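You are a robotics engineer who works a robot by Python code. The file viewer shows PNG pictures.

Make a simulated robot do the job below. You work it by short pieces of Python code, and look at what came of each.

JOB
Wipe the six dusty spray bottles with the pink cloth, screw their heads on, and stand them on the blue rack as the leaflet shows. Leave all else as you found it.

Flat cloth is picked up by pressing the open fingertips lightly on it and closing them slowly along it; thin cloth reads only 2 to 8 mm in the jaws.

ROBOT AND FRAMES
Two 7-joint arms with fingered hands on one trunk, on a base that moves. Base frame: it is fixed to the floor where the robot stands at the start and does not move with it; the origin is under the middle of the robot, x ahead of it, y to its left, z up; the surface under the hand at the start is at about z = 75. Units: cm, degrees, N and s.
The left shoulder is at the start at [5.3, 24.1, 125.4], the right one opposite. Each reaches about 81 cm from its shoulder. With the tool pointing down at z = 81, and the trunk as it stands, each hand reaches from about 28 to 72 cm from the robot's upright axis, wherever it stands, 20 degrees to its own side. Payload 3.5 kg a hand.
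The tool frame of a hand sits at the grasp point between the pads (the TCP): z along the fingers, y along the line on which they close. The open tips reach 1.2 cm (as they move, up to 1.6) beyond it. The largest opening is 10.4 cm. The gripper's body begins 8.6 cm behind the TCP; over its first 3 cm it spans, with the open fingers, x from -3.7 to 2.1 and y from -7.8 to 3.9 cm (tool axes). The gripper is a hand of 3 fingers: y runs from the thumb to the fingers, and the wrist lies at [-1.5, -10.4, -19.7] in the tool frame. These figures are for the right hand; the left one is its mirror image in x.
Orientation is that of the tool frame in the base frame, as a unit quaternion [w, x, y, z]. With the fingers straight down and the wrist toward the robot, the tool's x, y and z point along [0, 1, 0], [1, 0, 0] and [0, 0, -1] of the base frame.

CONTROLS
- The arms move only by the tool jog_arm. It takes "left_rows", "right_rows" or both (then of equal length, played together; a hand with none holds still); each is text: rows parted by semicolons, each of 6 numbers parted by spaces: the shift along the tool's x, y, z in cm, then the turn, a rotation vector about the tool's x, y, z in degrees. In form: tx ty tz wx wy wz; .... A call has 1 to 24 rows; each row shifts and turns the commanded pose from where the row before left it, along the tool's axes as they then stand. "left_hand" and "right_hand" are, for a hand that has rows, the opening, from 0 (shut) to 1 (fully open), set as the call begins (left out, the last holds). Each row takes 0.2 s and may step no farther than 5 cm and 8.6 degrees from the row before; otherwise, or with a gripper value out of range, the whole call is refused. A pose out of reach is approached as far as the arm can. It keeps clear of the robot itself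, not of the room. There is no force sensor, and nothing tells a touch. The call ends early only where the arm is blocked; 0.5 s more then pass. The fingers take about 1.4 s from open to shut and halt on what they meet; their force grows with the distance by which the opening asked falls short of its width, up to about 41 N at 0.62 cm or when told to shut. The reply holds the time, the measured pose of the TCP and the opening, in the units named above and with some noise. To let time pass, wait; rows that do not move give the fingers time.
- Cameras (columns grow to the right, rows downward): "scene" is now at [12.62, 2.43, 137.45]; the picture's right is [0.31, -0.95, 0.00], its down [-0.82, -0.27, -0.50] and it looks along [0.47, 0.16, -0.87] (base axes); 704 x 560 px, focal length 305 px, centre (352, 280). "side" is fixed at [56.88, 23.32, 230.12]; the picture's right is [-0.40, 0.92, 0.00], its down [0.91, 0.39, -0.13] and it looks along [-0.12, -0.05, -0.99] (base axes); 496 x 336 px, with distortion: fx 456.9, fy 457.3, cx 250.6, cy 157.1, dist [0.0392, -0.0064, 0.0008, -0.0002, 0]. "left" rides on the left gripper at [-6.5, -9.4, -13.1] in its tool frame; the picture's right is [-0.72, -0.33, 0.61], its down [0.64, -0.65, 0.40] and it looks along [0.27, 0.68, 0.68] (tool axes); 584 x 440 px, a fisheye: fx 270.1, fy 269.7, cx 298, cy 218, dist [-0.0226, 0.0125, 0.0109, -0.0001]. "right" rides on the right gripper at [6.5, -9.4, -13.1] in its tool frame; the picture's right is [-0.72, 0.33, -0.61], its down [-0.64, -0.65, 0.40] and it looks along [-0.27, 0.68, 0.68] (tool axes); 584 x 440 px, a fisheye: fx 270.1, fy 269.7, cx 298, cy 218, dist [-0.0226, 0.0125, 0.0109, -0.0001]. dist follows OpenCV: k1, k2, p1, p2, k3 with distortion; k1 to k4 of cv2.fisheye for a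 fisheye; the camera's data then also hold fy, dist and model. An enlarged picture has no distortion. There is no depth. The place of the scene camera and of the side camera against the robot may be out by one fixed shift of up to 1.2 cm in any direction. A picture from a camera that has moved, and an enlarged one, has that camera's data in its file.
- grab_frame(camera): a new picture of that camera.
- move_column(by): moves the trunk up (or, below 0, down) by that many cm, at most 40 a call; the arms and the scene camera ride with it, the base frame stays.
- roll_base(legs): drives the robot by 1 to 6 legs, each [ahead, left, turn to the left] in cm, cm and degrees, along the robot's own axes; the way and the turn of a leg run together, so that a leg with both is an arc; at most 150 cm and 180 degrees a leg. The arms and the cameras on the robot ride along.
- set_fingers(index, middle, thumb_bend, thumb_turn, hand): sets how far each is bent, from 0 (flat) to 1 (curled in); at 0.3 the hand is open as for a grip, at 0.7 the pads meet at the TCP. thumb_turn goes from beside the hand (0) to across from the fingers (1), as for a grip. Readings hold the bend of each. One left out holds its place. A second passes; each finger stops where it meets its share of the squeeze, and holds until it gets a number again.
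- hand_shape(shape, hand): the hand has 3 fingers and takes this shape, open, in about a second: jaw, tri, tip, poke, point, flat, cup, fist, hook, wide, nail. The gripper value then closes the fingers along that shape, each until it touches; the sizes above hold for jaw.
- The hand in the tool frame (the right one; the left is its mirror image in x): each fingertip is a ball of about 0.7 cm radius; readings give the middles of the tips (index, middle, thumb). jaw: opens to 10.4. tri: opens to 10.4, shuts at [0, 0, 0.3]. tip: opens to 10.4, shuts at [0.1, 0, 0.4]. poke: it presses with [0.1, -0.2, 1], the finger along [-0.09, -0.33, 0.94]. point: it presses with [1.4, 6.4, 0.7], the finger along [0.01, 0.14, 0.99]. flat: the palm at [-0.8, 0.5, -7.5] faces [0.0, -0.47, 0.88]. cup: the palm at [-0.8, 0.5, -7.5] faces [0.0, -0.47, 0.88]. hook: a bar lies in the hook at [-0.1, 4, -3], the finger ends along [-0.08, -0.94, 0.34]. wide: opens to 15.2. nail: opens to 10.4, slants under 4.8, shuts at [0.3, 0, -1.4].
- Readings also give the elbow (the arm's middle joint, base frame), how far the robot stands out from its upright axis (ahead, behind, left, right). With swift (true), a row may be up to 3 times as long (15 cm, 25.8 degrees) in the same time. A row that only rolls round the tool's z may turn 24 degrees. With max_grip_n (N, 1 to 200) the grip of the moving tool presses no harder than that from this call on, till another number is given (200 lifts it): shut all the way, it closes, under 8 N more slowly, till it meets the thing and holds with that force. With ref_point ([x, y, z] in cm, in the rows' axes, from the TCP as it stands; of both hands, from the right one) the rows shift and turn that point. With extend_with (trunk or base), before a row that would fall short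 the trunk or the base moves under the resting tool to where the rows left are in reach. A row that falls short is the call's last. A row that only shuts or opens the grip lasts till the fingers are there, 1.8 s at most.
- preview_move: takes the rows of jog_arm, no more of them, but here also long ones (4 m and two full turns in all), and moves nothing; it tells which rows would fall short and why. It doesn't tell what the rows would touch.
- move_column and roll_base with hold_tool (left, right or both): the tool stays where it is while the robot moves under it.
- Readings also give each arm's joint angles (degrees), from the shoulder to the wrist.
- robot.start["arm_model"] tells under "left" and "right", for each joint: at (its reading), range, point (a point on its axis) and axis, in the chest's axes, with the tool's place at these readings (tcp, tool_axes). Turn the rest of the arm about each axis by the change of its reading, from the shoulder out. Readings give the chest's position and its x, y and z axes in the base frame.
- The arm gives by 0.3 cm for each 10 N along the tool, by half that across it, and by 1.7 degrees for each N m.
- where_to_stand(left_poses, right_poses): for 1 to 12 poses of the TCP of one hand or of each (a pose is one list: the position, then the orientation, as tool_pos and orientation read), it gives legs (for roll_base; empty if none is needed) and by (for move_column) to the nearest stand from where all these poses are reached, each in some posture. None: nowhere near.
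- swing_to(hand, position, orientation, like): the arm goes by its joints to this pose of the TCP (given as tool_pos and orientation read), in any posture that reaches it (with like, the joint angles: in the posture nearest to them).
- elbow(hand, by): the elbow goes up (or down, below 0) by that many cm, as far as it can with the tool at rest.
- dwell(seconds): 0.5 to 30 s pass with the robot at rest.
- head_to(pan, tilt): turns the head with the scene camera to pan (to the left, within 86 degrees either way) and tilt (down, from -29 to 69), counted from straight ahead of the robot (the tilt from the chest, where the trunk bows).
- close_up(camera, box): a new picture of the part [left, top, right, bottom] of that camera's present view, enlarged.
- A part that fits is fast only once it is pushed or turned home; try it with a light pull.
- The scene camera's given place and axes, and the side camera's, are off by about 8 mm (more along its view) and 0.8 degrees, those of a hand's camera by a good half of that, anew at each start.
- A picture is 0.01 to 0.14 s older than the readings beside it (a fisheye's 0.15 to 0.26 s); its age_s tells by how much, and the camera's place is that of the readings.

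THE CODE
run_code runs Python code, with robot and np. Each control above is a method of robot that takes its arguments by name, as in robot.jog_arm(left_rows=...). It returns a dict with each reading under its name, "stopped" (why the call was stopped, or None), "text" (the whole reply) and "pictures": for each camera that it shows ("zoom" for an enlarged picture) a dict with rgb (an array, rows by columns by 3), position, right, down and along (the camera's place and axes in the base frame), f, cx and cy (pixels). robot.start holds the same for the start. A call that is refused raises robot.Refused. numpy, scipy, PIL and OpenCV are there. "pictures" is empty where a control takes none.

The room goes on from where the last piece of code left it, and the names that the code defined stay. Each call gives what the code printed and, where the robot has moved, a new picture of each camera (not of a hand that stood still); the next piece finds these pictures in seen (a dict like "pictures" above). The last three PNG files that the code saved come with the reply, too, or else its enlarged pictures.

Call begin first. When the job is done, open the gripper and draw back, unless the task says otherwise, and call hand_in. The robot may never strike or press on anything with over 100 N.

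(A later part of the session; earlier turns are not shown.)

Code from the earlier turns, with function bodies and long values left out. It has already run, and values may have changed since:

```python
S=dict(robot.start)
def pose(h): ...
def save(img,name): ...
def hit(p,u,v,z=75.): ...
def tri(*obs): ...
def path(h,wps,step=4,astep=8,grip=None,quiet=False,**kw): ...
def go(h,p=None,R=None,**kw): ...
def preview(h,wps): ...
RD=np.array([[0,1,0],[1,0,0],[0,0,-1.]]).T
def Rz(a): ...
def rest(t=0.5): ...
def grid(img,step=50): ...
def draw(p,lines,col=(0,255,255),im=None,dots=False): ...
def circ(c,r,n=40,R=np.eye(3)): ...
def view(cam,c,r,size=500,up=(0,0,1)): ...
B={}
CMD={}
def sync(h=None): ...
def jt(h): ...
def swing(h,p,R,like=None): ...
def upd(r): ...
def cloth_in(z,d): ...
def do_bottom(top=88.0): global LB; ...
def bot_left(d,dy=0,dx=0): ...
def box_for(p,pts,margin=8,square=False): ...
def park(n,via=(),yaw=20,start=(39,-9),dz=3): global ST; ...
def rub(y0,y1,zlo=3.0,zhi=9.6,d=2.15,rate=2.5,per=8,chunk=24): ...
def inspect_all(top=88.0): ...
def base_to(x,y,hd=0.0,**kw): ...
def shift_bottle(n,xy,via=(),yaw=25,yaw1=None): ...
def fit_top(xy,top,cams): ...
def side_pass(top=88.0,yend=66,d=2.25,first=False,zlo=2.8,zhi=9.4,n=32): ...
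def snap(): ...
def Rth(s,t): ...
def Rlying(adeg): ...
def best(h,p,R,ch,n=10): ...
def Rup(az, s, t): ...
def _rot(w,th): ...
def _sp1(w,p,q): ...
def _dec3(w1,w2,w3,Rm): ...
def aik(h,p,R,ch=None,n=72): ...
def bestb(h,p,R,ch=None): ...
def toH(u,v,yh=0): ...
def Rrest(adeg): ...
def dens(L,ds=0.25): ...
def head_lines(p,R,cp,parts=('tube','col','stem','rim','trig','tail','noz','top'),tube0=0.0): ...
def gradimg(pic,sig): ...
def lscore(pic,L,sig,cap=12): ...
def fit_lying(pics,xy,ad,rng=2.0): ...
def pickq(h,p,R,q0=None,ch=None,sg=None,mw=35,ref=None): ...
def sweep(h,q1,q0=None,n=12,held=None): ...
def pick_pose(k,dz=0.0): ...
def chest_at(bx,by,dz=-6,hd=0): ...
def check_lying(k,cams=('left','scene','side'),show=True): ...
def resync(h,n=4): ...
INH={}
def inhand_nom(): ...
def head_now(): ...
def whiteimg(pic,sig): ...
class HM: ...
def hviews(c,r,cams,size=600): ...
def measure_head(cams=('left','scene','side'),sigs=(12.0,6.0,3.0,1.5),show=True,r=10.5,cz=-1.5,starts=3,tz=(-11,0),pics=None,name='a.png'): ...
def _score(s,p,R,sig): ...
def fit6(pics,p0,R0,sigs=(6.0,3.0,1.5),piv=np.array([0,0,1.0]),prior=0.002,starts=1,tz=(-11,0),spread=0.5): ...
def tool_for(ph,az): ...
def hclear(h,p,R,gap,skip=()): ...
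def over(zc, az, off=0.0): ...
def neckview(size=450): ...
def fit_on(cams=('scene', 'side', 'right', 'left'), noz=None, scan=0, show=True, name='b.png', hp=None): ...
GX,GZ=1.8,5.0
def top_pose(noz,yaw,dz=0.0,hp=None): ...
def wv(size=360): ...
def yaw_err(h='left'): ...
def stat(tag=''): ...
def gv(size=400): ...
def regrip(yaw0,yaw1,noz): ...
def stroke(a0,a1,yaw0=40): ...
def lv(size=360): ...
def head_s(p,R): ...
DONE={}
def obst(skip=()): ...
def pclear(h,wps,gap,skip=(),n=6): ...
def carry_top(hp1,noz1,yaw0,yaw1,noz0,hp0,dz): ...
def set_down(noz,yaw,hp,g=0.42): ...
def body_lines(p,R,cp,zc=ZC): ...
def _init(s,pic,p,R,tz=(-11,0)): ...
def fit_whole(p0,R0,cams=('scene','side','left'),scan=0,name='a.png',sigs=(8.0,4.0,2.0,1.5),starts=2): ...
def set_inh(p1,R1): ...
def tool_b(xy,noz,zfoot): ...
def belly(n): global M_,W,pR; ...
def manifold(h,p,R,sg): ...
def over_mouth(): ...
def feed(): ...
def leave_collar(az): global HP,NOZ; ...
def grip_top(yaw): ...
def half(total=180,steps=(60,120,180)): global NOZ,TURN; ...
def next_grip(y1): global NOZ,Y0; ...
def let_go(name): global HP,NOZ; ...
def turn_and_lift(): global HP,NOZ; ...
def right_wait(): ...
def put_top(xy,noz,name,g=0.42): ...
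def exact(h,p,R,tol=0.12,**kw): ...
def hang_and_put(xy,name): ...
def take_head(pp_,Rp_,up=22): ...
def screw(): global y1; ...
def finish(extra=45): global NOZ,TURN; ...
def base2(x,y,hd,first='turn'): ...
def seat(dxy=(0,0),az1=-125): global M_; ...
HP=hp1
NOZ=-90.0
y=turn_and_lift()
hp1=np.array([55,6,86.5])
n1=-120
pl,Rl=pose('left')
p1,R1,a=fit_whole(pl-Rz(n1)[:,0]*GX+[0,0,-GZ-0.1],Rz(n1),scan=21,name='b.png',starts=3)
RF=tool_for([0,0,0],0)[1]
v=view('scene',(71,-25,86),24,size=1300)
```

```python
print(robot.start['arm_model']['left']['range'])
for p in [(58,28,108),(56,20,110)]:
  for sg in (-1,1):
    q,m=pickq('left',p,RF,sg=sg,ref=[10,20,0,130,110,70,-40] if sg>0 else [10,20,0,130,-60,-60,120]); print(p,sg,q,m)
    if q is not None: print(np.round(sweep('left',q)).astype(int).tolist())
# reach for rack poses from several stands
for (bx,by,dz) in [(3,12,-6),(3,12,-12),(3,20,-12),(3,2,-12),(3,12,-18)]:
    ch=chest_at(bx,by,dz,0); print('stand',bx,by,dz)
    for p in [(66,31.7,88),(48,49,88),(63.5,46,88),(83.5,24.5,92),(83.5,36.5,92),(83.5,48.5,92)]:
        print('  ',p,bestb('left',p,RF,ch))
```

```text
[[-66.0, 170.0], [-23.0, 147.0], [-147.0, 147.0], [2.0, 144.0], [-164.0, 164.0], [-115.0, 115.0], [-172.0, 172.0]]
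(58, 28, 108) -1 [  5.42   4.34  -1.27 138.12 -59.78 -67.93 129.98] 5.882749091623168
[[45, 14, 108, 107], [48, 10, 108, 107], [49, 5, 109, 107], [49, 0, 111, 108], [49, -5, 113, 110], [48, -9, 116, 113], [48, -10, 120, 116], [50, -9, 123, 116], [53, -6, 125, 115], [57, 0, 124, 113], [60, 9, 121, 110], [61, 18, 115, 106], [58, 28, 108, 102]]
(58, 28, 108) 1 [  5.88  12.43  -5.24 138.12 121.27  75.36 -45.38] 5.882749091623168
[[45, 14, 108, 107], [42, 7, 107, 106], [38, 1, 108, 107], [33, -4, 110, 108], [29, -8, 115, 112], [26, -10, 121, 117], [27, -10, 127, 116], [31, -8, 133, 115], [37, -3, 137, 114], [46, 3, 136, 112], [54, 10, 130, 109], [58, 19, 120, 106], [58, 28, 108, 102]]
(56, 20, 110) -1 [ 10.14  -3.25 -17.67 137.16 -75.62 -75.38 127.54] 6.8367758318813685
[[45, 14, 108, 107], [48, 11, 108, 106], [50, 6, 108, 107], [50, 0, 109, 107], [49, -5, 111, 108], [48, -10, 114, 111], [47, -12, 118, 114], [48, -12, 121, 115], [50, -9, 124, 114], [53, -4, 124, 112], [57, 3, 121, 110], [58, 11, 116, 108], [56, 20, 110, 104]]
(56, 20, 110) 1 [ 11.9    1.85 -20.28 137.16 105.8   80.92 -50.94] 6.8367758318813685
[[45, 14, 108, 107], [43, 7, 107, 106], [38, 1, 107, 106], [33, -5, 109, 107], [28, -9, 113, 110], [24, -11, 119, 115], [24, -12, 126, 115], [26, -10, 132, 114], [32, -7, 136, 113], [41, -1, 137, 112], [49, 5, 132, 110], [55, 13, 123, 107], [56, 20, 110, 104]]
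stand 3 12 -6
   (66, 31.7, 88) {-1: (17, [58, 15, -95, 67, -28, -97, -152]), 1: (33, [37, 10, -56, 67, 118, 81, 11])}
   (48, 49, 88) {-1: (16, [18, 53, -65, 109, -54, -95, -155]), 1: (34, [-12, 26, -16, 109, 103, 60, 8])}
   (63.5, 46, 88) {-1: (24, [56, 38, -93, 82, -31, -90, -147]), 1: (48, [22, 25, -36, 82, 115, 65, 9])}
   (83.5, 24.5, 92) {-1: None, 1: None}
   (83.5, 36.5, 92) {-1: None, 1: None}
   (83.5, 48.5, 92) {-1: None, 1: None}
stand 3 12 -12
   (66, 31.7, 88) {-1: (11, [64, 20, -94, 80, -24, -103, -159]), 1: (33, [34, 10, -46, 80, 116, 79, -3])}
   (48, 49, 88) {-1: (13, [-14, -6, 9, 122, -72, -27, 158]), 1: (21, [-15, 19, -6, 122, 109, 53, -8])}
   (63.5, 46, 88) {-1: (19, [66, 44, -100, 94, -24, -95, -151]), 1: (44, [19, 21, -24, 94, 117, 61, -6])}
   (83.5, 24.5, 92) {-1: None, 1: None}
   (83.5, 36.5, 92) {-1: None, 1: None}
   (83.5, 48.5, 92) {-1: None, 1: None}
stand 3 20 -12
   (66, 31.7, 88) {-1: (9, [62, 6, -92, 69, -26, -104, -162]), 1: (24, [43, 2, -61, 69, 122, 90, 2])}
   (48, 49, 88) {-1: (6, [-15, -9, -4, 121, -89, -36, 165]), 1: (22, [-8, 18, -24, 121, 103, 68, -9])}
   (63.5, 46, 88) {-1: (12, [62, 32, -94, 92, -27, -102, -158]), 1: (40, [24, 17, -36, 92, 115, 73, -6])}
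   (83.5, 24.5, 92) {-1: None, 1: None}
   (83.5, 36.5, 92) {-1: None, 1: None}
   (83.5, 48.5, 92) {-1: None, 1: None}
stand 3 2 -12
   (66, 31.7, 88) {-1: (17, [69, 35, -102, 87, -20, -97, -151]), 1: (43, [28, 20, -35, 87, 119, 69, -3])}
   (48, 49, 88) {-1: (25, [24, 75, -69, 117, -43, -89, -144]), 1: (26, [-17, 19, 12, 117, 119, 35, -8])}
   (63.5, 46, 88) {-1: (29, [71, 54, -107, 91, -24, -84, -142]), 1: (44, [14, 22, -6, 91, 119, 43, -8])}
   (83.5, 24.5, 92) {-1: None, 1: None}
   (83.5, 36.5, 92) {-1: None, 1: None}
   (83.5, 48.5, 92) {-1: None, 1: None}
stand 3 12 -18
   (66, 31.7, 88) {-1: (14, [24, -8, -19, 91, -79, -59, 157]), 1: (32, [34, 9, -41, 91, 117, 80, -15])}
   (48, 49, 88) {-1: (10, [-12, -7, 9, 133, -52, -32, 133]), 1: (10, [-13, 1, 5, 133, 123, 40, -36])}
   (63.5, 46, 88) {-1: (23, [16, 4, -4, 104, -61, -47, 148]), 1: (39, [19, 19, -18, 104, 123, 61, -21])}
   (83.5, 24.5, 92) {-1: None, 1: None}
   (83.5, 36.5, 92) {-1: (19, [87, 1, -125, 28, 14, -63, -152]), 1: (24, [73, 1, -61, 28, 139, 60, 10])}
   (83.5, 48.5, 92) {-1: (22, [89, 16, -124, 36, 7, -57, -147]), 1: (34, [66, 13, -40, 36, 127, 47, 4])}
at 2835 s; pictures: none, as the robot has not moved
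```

```python
print({k:S[k] for k in S if 'stand' in k or 'out' in k or 'chest' in k or 'trunk' in k or 'column' in k})
pa,Ra=(54,4,108),Rz(-70)@RF
qa,m=pickq('left',pa,Ra,ref=[25,35,-20,115,90,-20,40],mw=20); print(qa,m); print(np.round(sweep('left',qa)).astype(int).tolist())
pb=(62,30,108); qb,m=pickq('left',pb,RF,sg=1,ref=[15,25,-10,125,120,75,-35],mw=20); print(qb,m); print(np.round(sweep('left',qb,qa)).astype(int).tolist())
```

```text
{'trunk travel left (down, up)': [-28.8, 46.6], 'stands out': [55.3, 24.0, 58.1, 54.5], 'chest position': [7.8, 0.44, 119.19], 'chest axes': [[0.9567, -0.2555, -0.1395], [0.2581, 0.9661, 0.0001], [0.1348, -0.036, 0.9902]], "right joints allow a turn about the tool's z of": [180.0, -180.0], "left joints allow a turn about the tool's z of": [230.0, 0.0], 'right hand out of reach, approached as far as the arm can': 'row 1 (row 1: the arm is stretched; short by 0.4 cm and 0.0 degrees)', 'left hand out of reach, approached as far as the arm can': 'row 5 (row 5: joint 4 at its end (1 is at the shoulder); short by 0.6 cm and 0.0 degrees)'}
[  3.49  -2.59   4.92 140.3   30.5  -50.73  67.18] 3.700407010537674
[[45, 14, 108, 107], [45, 10, 107, 106], [44, 5, 107, 105], [42, 0, 106, 105], [39, -5, 107, 105], [36, -9, 109, 107], [34, -12, 112, 110], [33, -13, 116, 113], [35, -13, 119, 116], [40, -12, 120, 114], [45, -8, 120, 111], [50, -3, 115, 107], [54, 4, 108, 102]]
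[ 11.38  24.33  -6.1  130.99 129.16  80.15 -38.08] 13.012670553601026
[[54, 4, 108, 102], [53, 4, 112, 102], [52, 4, 116, 102], [52, 6, 119, 102], [52, 8, 122, 102], [52, 11, 123, 102], [53, 14, 124, 102], [54, 17, 124, 102], [56, 21, 123, 102], [58, 24, 120, 102], [60, 26, 117, 102], [61, 28, 113, 102], [62, 30, 108, 102]]
at 2835 s; pictures: none, as the robot has not moved
```

```python
go('left',(52,10,106),Rz(-30)@RD,quiet=True); print(jt('left'),S['left_elbow'])
upd(robot.elbow(hand='left',by=-20)); sync('left'); print(jt('left'),S['left_elbow'])
wps=[((58,4,107),Rz(-80)@RF)]; print(preview('left',wps))
path('left',wps,quiet=True); print(jt('left'),S['left_elbow'])
qb,m=pickq('left',pb,RF,sg=1,ref=[15,25,-10,125,120,75,-35],mw=20); print(qb,m); print(np.round(sweep('left',qb)).astype(int).tolist())
```

```text
[ 135.8   58.8 -120.   130.3   75.   -59.7   60.9] [36.49, 42.98, 129.06]
[ 64.3  49.1 -36.2 130.4  60.2 -99.8  44.4] [39.37, 39.29, 109.8]
every row is in reach
left fingertips at the last pose, as now bent (base frame): [[60.8, 4.2, 107.6], [60.8, 4.2, 105.9], [55.0, 3.3, 107.0]]
[ 10.7  24.8  -2.3 125.1  46.9 -34.6  76.2] [23.06, 34.04, 92.25]
[ 10.51  24.04  -5.71 130.05 128.85  79.   -37.18] 13.948284479132326
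[[58, 4, 107, 101], [57, 4, 111, 101], [56, 5, 114, 101], [56, 6, 117, 101], [56, 9, 120, 101], [56, 11, 122, 101], [57, 15, 123, 101], [58, 18, 123, 101], [59, 21, 121, 102], [60, 24, 119, 102], [61, 27, 116, 102], [62, 29, 112, 102], [62, 30, 108, 102]]
at 2841 s; pictures: scene, left, side
```

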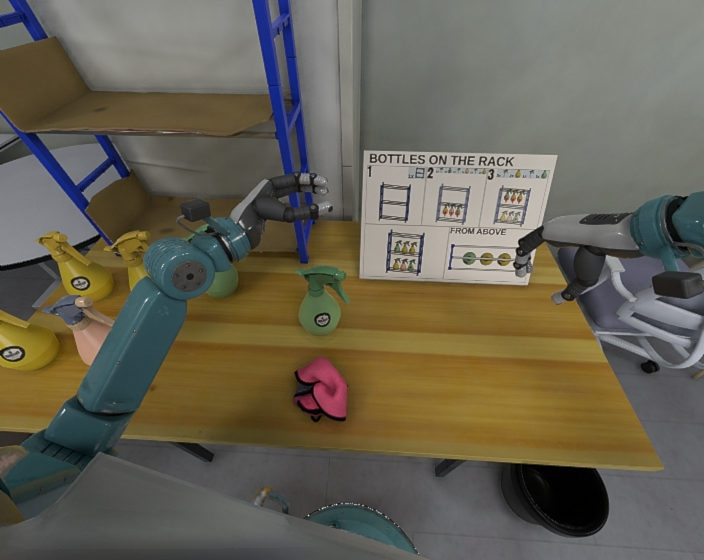

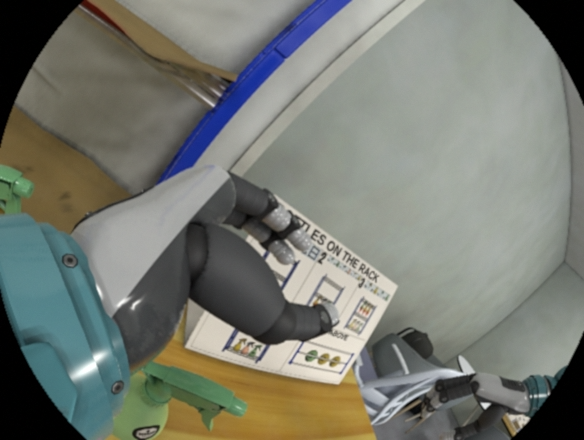

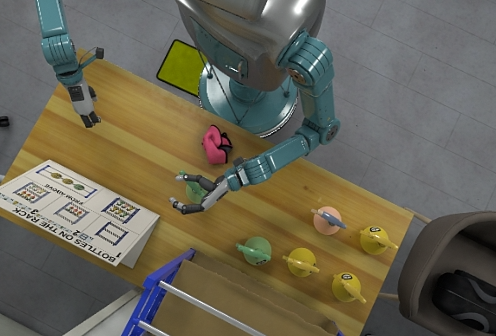

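```python
pb=(60,30,106); qb,m=pickq('left',pb,RF,sg=1,ref=[15,25,-10,125,120,75,-35],mw=20); print(qb,m)
swing('left',pb,RF,like=qb.tolist()); upd(robot.head_to(pan=35,tilt=30)); rest(1.0)
VA=view('scene',(83,37,103),34,size=1300); save(grid(VA['rgb']),'a.png')
VB=view('left',(83,30,100),22,size=1000); save(grid(VB['rgb']),'b.png')
```

```text
[  4.83  24.41  -6.59 131.86 125.8   78.78 -33.01] 12.142084442346459
swing left [ 14.1  48.8 -26.8 131.6 135.4  99.8 -15. ] err [ 0.15 -0.09 -0.05] 0.3 None
at 2847 s; pictures: scene, left, side, a.png, b.png
```

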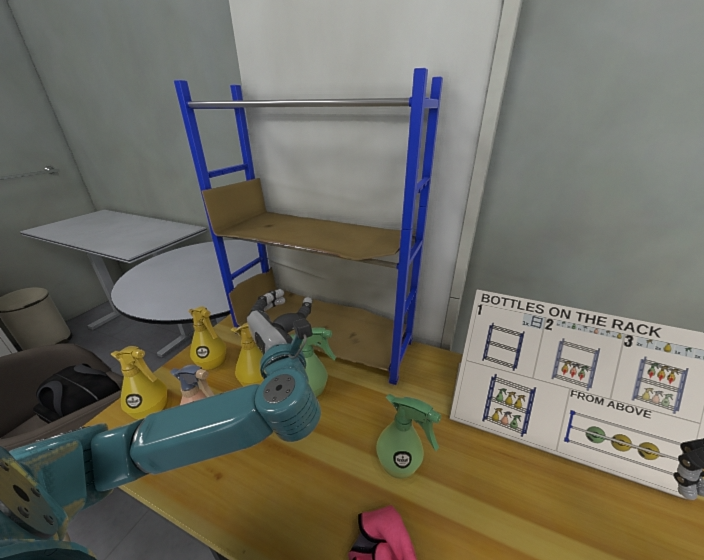

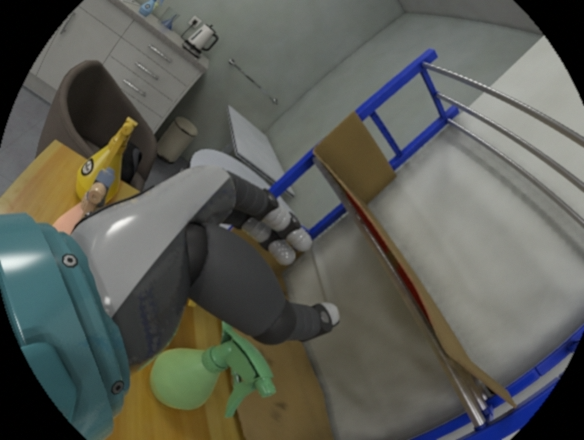

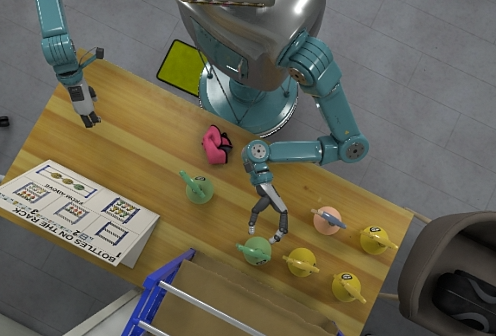

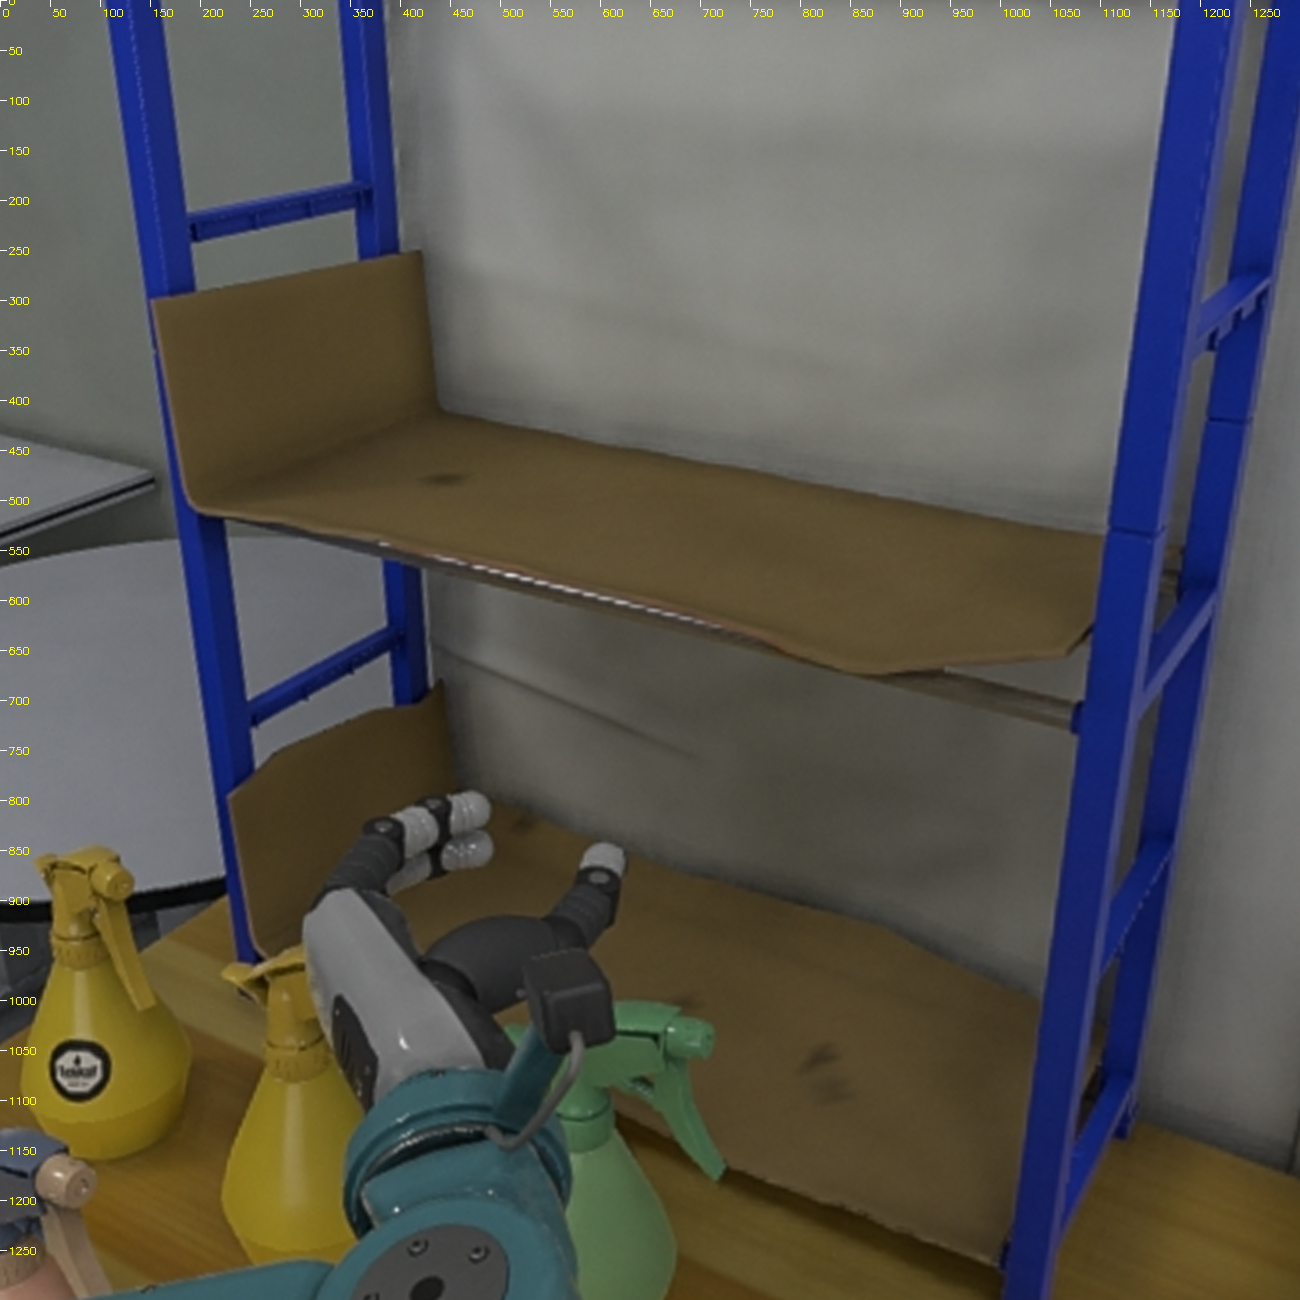

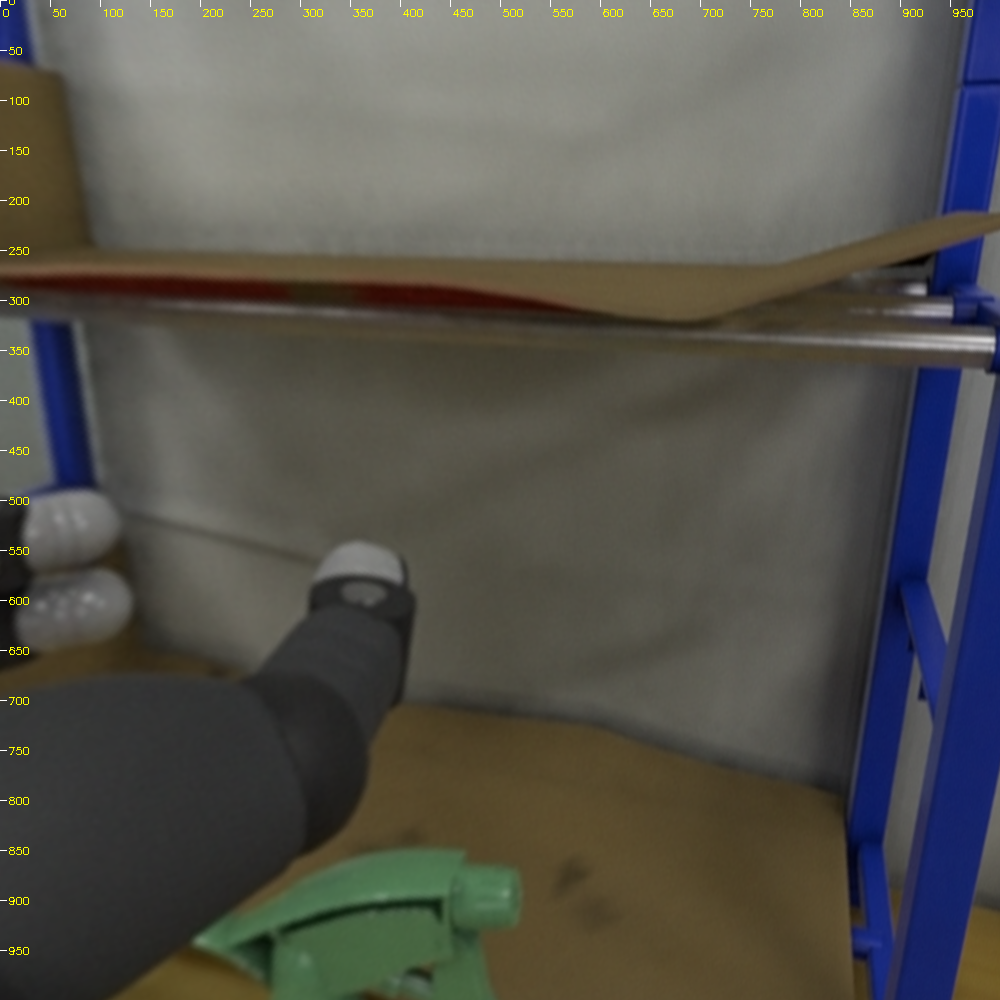

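```python
VS=view('side',(83,30,105),30,size=1200,up=(1,0,0)); save(grid(VS['rgb']),'a.png')
wps=[((62,36,112),RF),((62,52,116),Rz(-15)@RF)]; print(preview('left',wps))
path('left',wps,quiet=True); rest(1.0); print(jt('left'),S['left_elbow'])
VC1=view('left',(83,33,98),30,size=1300); save(grid(VC1['rgb']),'b.png')
```

```text
left hand would fall short: row 2 (row 2: joint 5 at its end (1 is at the shoulder); short by 8.9 cm and 9.0 degrees; another posture of the arm reaches the last pose; with extend_with the robot looks for a place from which the rows are in reach)
left fingertips at the last pose, as now bent (base frame): [[62.9, 54.8, 116.7], [62.9, 54.8, 115.0], [61.3, 49.1, 116.1]]
NOTE: ['left hand out of reach, approached as far as the arm can: row 6 (row 6: joint 5 at its end (1 is at the shoulder); short by 1.3 cm and 1.0 degrees)']
Traceback (most recent call last):
  File "code227", line 3, in <module>
    path('left',wps,quiet=True); rest(1.0); print(jt('left'),S['left_elbow'])
    ~~~~^^^^^^^^^^^^^^^^^^^^^^^
  File "code4", line 38, in path
    r=jog(**{h:rows,('lh' if h=='left' else 'rh'):grip},**kw)
  File "code64", line 12, in jog
    if halt: raise Halt(sh[0])
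             ^^^^^^^^^^^^^^^^^
Halt: left hand out of reach, approached as far as the arm can: row 6 (row 6: joint 5 at its end (1 is at the shoulder); short by 1.3 cm and 1.0 degrees)
at 2849 s; pictures: scene, left, side, a.png
```

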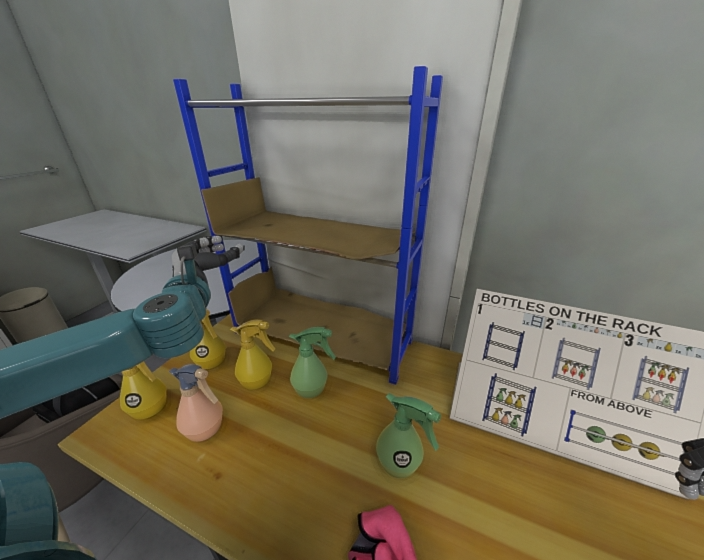

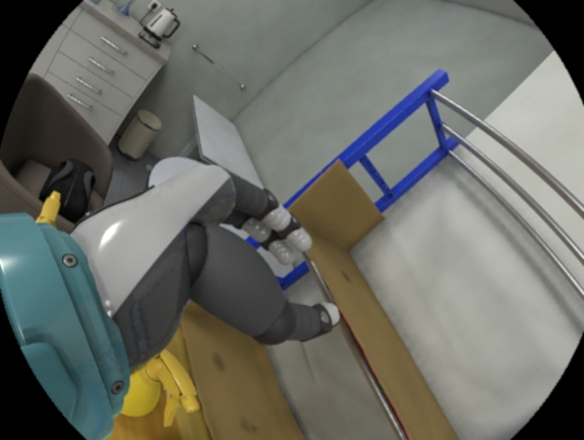

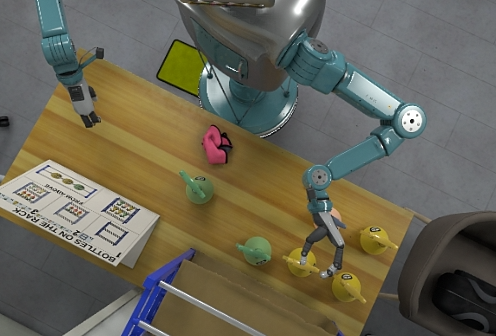

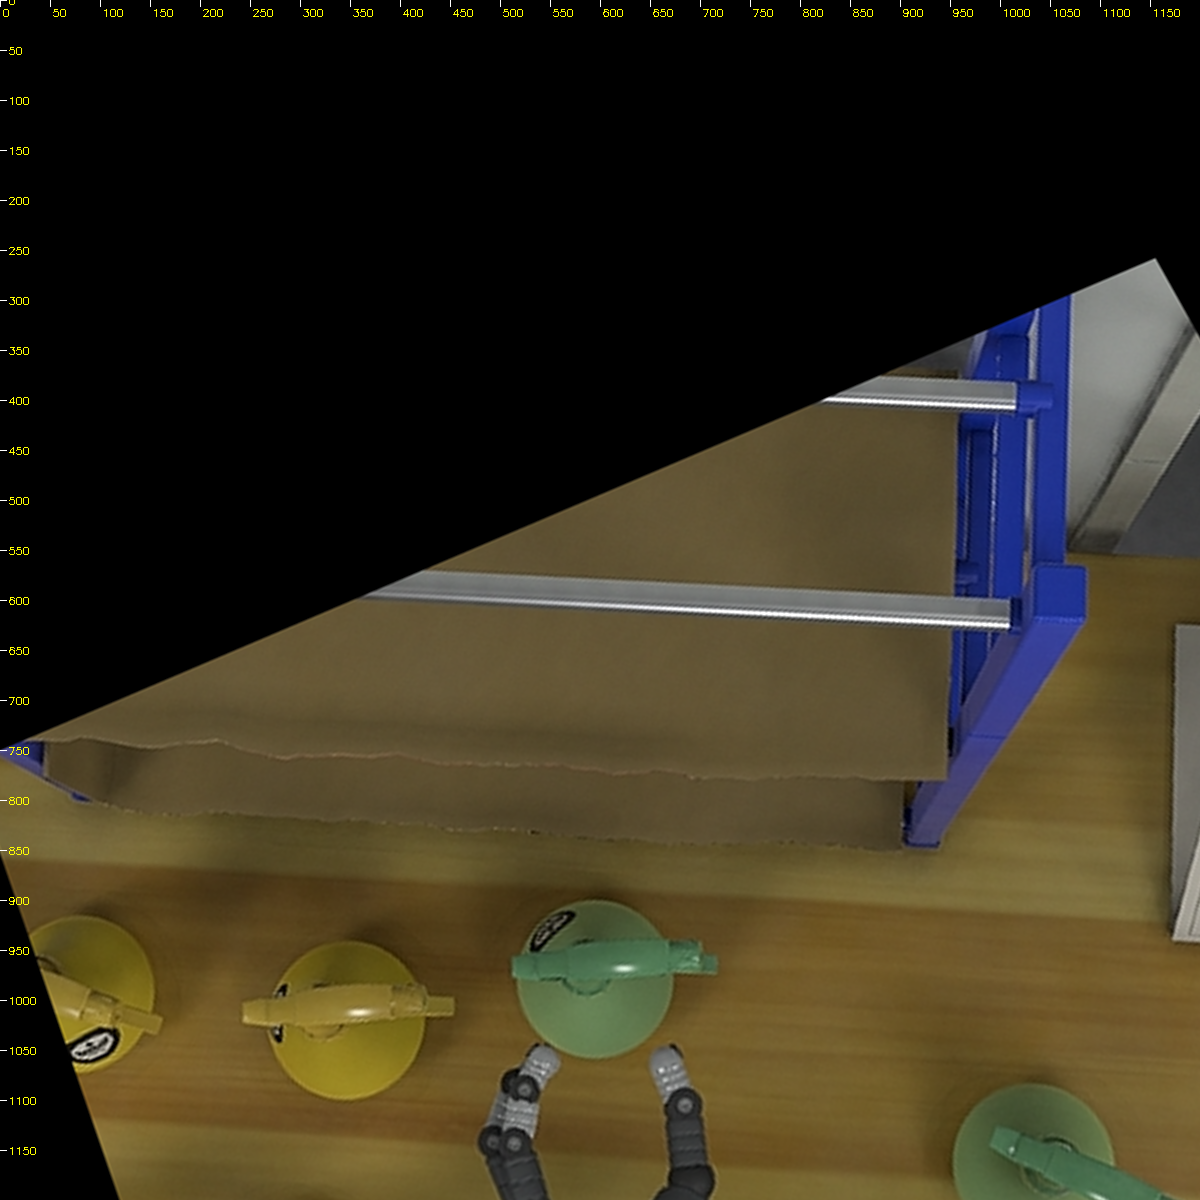

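```python
sync('left'); rest(1.0); print(jt('left'),S['left_elbow'],pose('left')[0])
VC1=view('left',(83,33,98),30,size=1300); save(grid(VC1['rgb']),'b.png')
VA2=view('scene',(83,37,92),32,size=1400); save(grid(VA2['rgb']),'a.png')
```

```text
[-38.   67.2  40.4 130.4 164.2  67.9  -4.4] [17.49, 52.1, 110.83] [ 62.    44.43 113.9 ]
at 2850 s; pictures: scene, side, b.png, a.png
```

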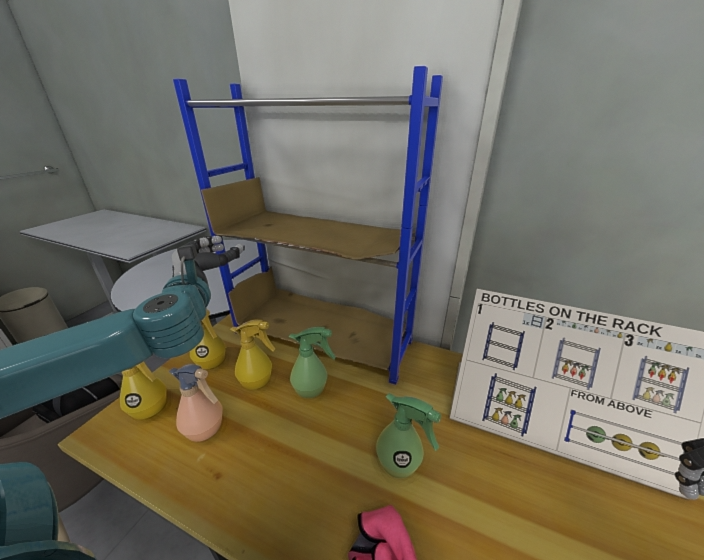

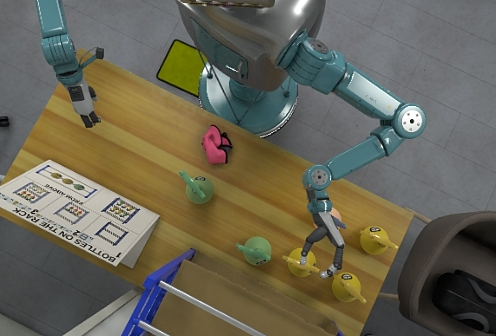

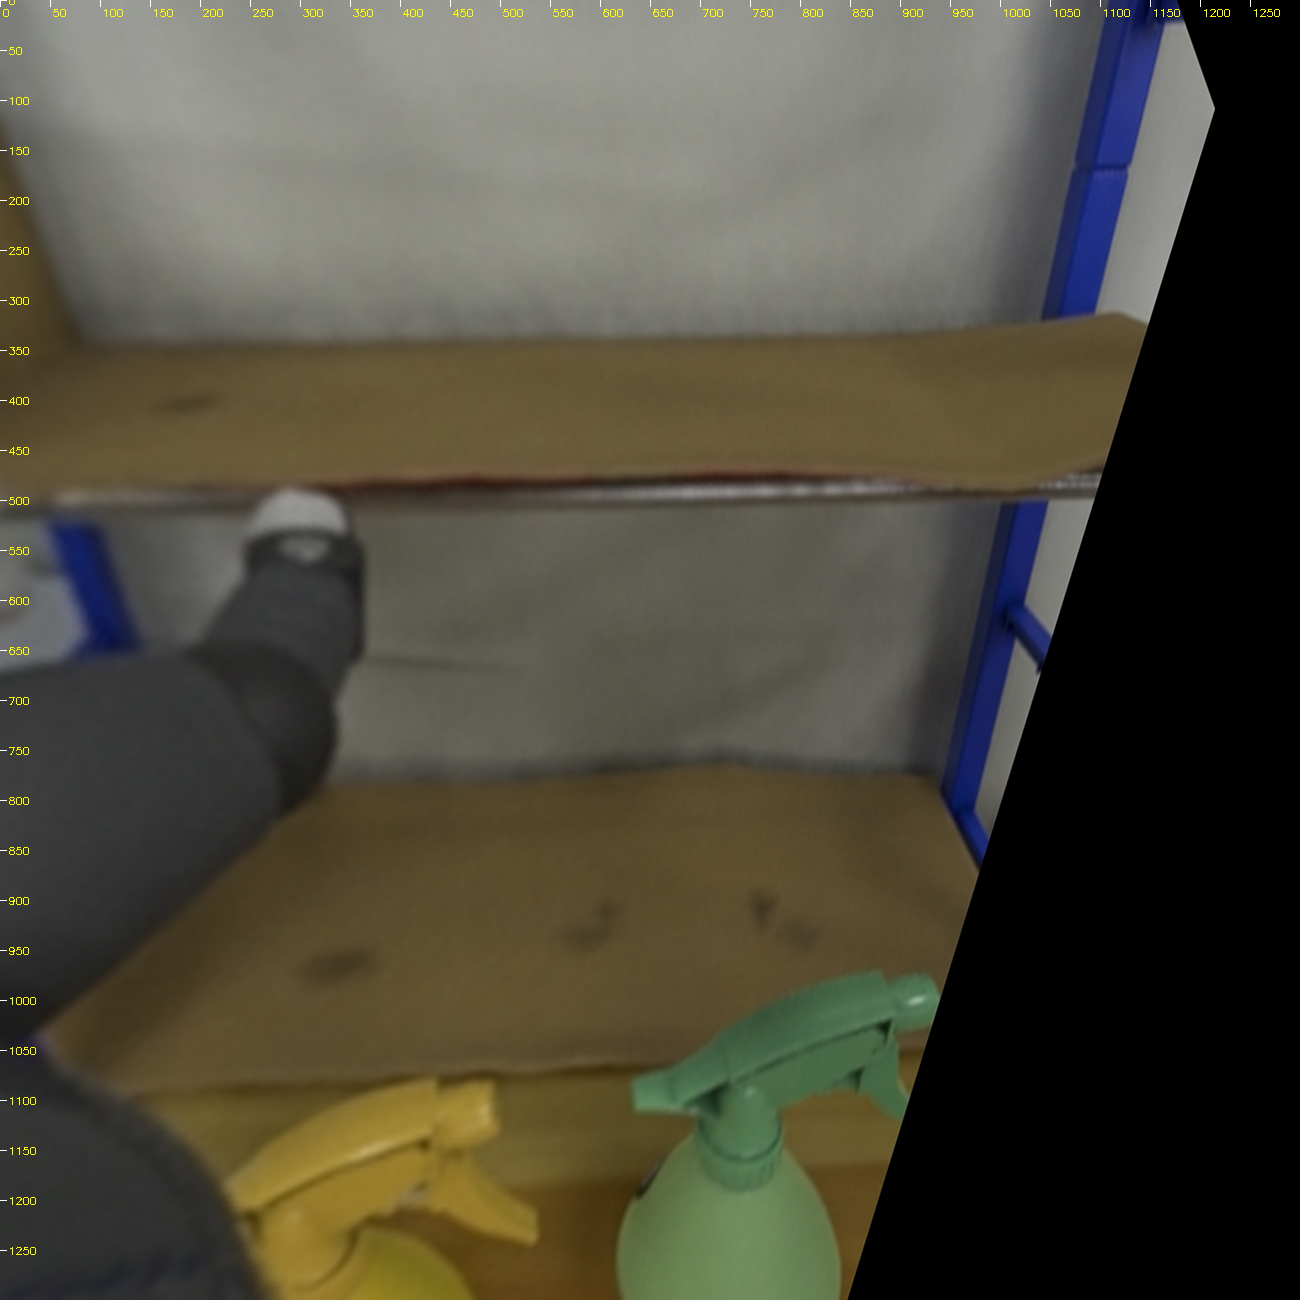

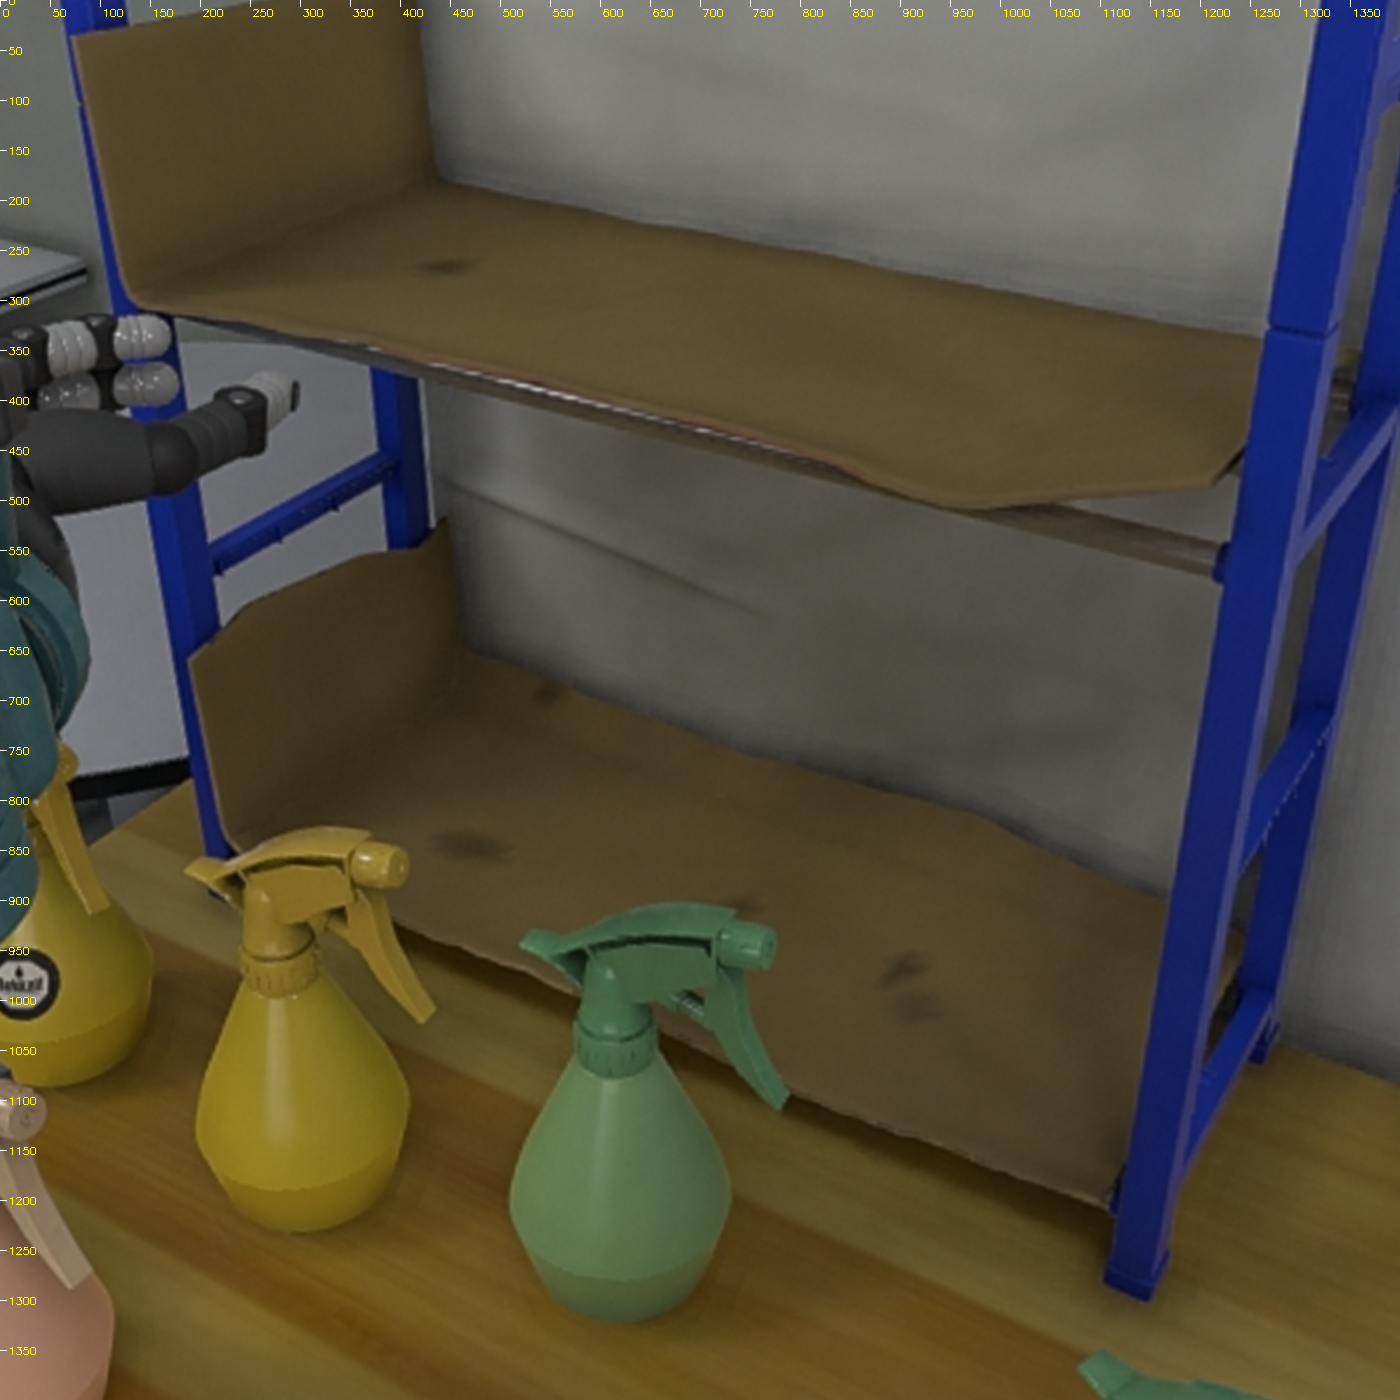

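```python
P_={'stainA':[(VA2,905,968),(VB,572,876),(VC1,763,908)],
'stainB':[(VA2,917,1008),(VB,598,912),(VC1,797,933)],
'stainC':[(VA2,470,846),(VC1,338,966)],
'stainD':[(VA2,745,905),(VC1,607,912),(VB,410,836)],
'midstain':[(VA2,445,267),(VC1,188,403)],
'rodmidR':[(VA2,1218,560),(VB,992,347)],
'earTip':[(VA2,1213,485),(VS,946,779)],
'botFR':[(VA2,1110,1210),(VS,903,849)],
'seamBR':[(VA,1230,421),(VB,985,84),(VC1,1110,167)],
'midFL':[(VA2,75,37),(VS,-1,-1)][:1]*0+[],
'kink':[(VA2,985,815),(VB,600,727),(VC1,725,765)]}
for k,o in P_.items():
    if len(o)>1: print(k,*tri(*o))
print('foot FR', hit(VA2,1148,1300),hit(VA2,1104,1283),hit(VA2,1168,1270),hit(VS,907,846),hit(VS,938,846))
print('foot BR', hit(VA2,1268,1063),hit(VA2,1250,1058))
print('foot FL', hit(VS,74,799),hit(VA2,210,895))
print('top FR post', tri((VS,1085,620),(seen['scene'],425,68)))
for z in (78.5,79.5): print(z,'bottom front edge',[hit(VS,u,v,z)[:2].round(1).tolist() for u,v in((100,803),(300,818),(500,830),(700,841),(903,849))], 'back',[hit(VA2,u,v,z)[:2].round(1).tolist() for u,v in((470,645),(750,750),(985,815),(1165,897))])
for z in (108.5,109.5): print(z,'mid front edge',[hit(VS,u,v,z)[:2].round(1).tolist() for u,v in((80,738),(300,757),(500,764),(700,778),(946,779))], 'back',[hit(VA2,u,v,z)[:2].round(1).tolist() for u,v in((440,180),(750,245),(1000,295),(1260,338))],'fold',hit(VA2,965,505,z))
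```

```text
stainA [83.44 26.38 79.96] [0.07, 0.08, 0.14]
stainB [81.5  24.84 79.75] [0.09, 0.16, 0.07]
stainC [82.11 50.   79.82] [0.07, 0.07]
stainD [84.31 35.31 79.87] [0.11, 0.18, 0.12]
midstain [ 85.56  51.32 109.36] [0.03, 0.03]
rodmidR [ 74.85  13.49 108.66] [0.02, 0.02]
earTip [ 72.86  13.64 112.13] [0.02, 0.02]
botFR [73.32 13.42 80.03] [0.16, 0.16]
seamBR [ 90.8   11.36 117.  ] [0.12, 0.08, 0.06]
kink [94.33 26.63 81.82] [0.11, 0.09, 0.2]
foot FR [74.17 11.3  75.  ] [74.18 13.18 75.  ] [76.12 11.01 75.  ] [74.03 12.99 75.  ] [74.01 11.13 75.  ]
foot BR [90.8  10.32 75.  ] [90.74 11.17 75.  ]
foot FL [77.23 64.03 75.  ] [77.29 63.86 75.  ]
top FR post (array([ 74.3 ,  11.61, 140.93]), [0.56, 0.56])
78.5 bottom front edge [[76.5, 61.5], [75.5, 49.4], [74.7, 37.3], [74.0, 25.4], [73.4, 13.5]] back [[101.4, 63.0], [98.9, 42.2], [99.1, 28.1], [96.5, 17.5]]
79.5 bottom front edge [[76.4, 61.3], [75.4, 49.2], [74.6, 37.2], [73.9, 25.4], [73.3, 13.5]] back [[100.0, 61.9], [97.5, 41.5], [97.7, 27.6], [95.2, 17.2]]
108.5 mid front edge [[75.7, 55.1], [74.7, 44.3], [74.2, 34.6], [73.5, 25.0], [73.4, 13.3]] back [[99.0, 60.9], [97.0, 41.7], [96.0, 28.8], [96.1, 17.2]] fold [ 75.12  22.39 108.5 ]
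109.5 mid front edge [[75.5, 54.8], [74.5, 44.1], [74.1, 34.5], [73.4, 25.0], [73.2, 13.4]] back [[96.2, 58.9], [94.3, 40.4], [93.3, 27.8], [93.4, 16.7]] fold [ 73.14  21.7  109.5 ]
at 2850 s; pictures: none, as the robot has not moved
```

```python
RY=-3.5; RC=np.array([85.0,37.0,0]); RR=Rz(RY)
def rk(d,s,z): return RC+RR@np.array([d,s,0.])+[0,0,z]
def rack_lines():
    L=[]
    for d in (-8.35,8.35):
        for s in (-25.45,25.45): L.append(np.array([rk(d,s,75),rk(d,s,141)]))
    for z in (78.7,108.7,138.7):
        for d in (-8.35,0,8.35): L.append(np.array([rk(d,-25.45,z),rk(d,25.45,z)]))
    return L
ZB,ZM=79.8,109.6; SP=12.2
SLOT={'G1':rk(0,-SP+0.4,ZB),'P':rk(0,0.4,ZB),'Y3':rk(0,SP+0.4,ZB),'Y1':rk(0,-SP+0.4,ZM),'Y2':rk(0,0.4,ZM),'G2':rk(0,SP+0.4,ZM)}
print(SLOT)
im=draw(VA2,rack_lines()+[circ(p,3.3) for p in SLOT.values()]); save(im,'a.png')
```

```text
{'G1': array([84.28, 25.22, 79.8 ]), 'P': array([85.02, 37.4 , 79.8 ]), 'Y3': array([85.77, 49.58, 79.8 ]), 'Y1': array([ 84.28,  25.22, 109.6 ]), 'Y2': array([ 85.02,  37.4 , 109.6 ]), 'G2': array([ 85.77,  49.58, 109.6 ])}
at 2850 s; pictures: a.png
```

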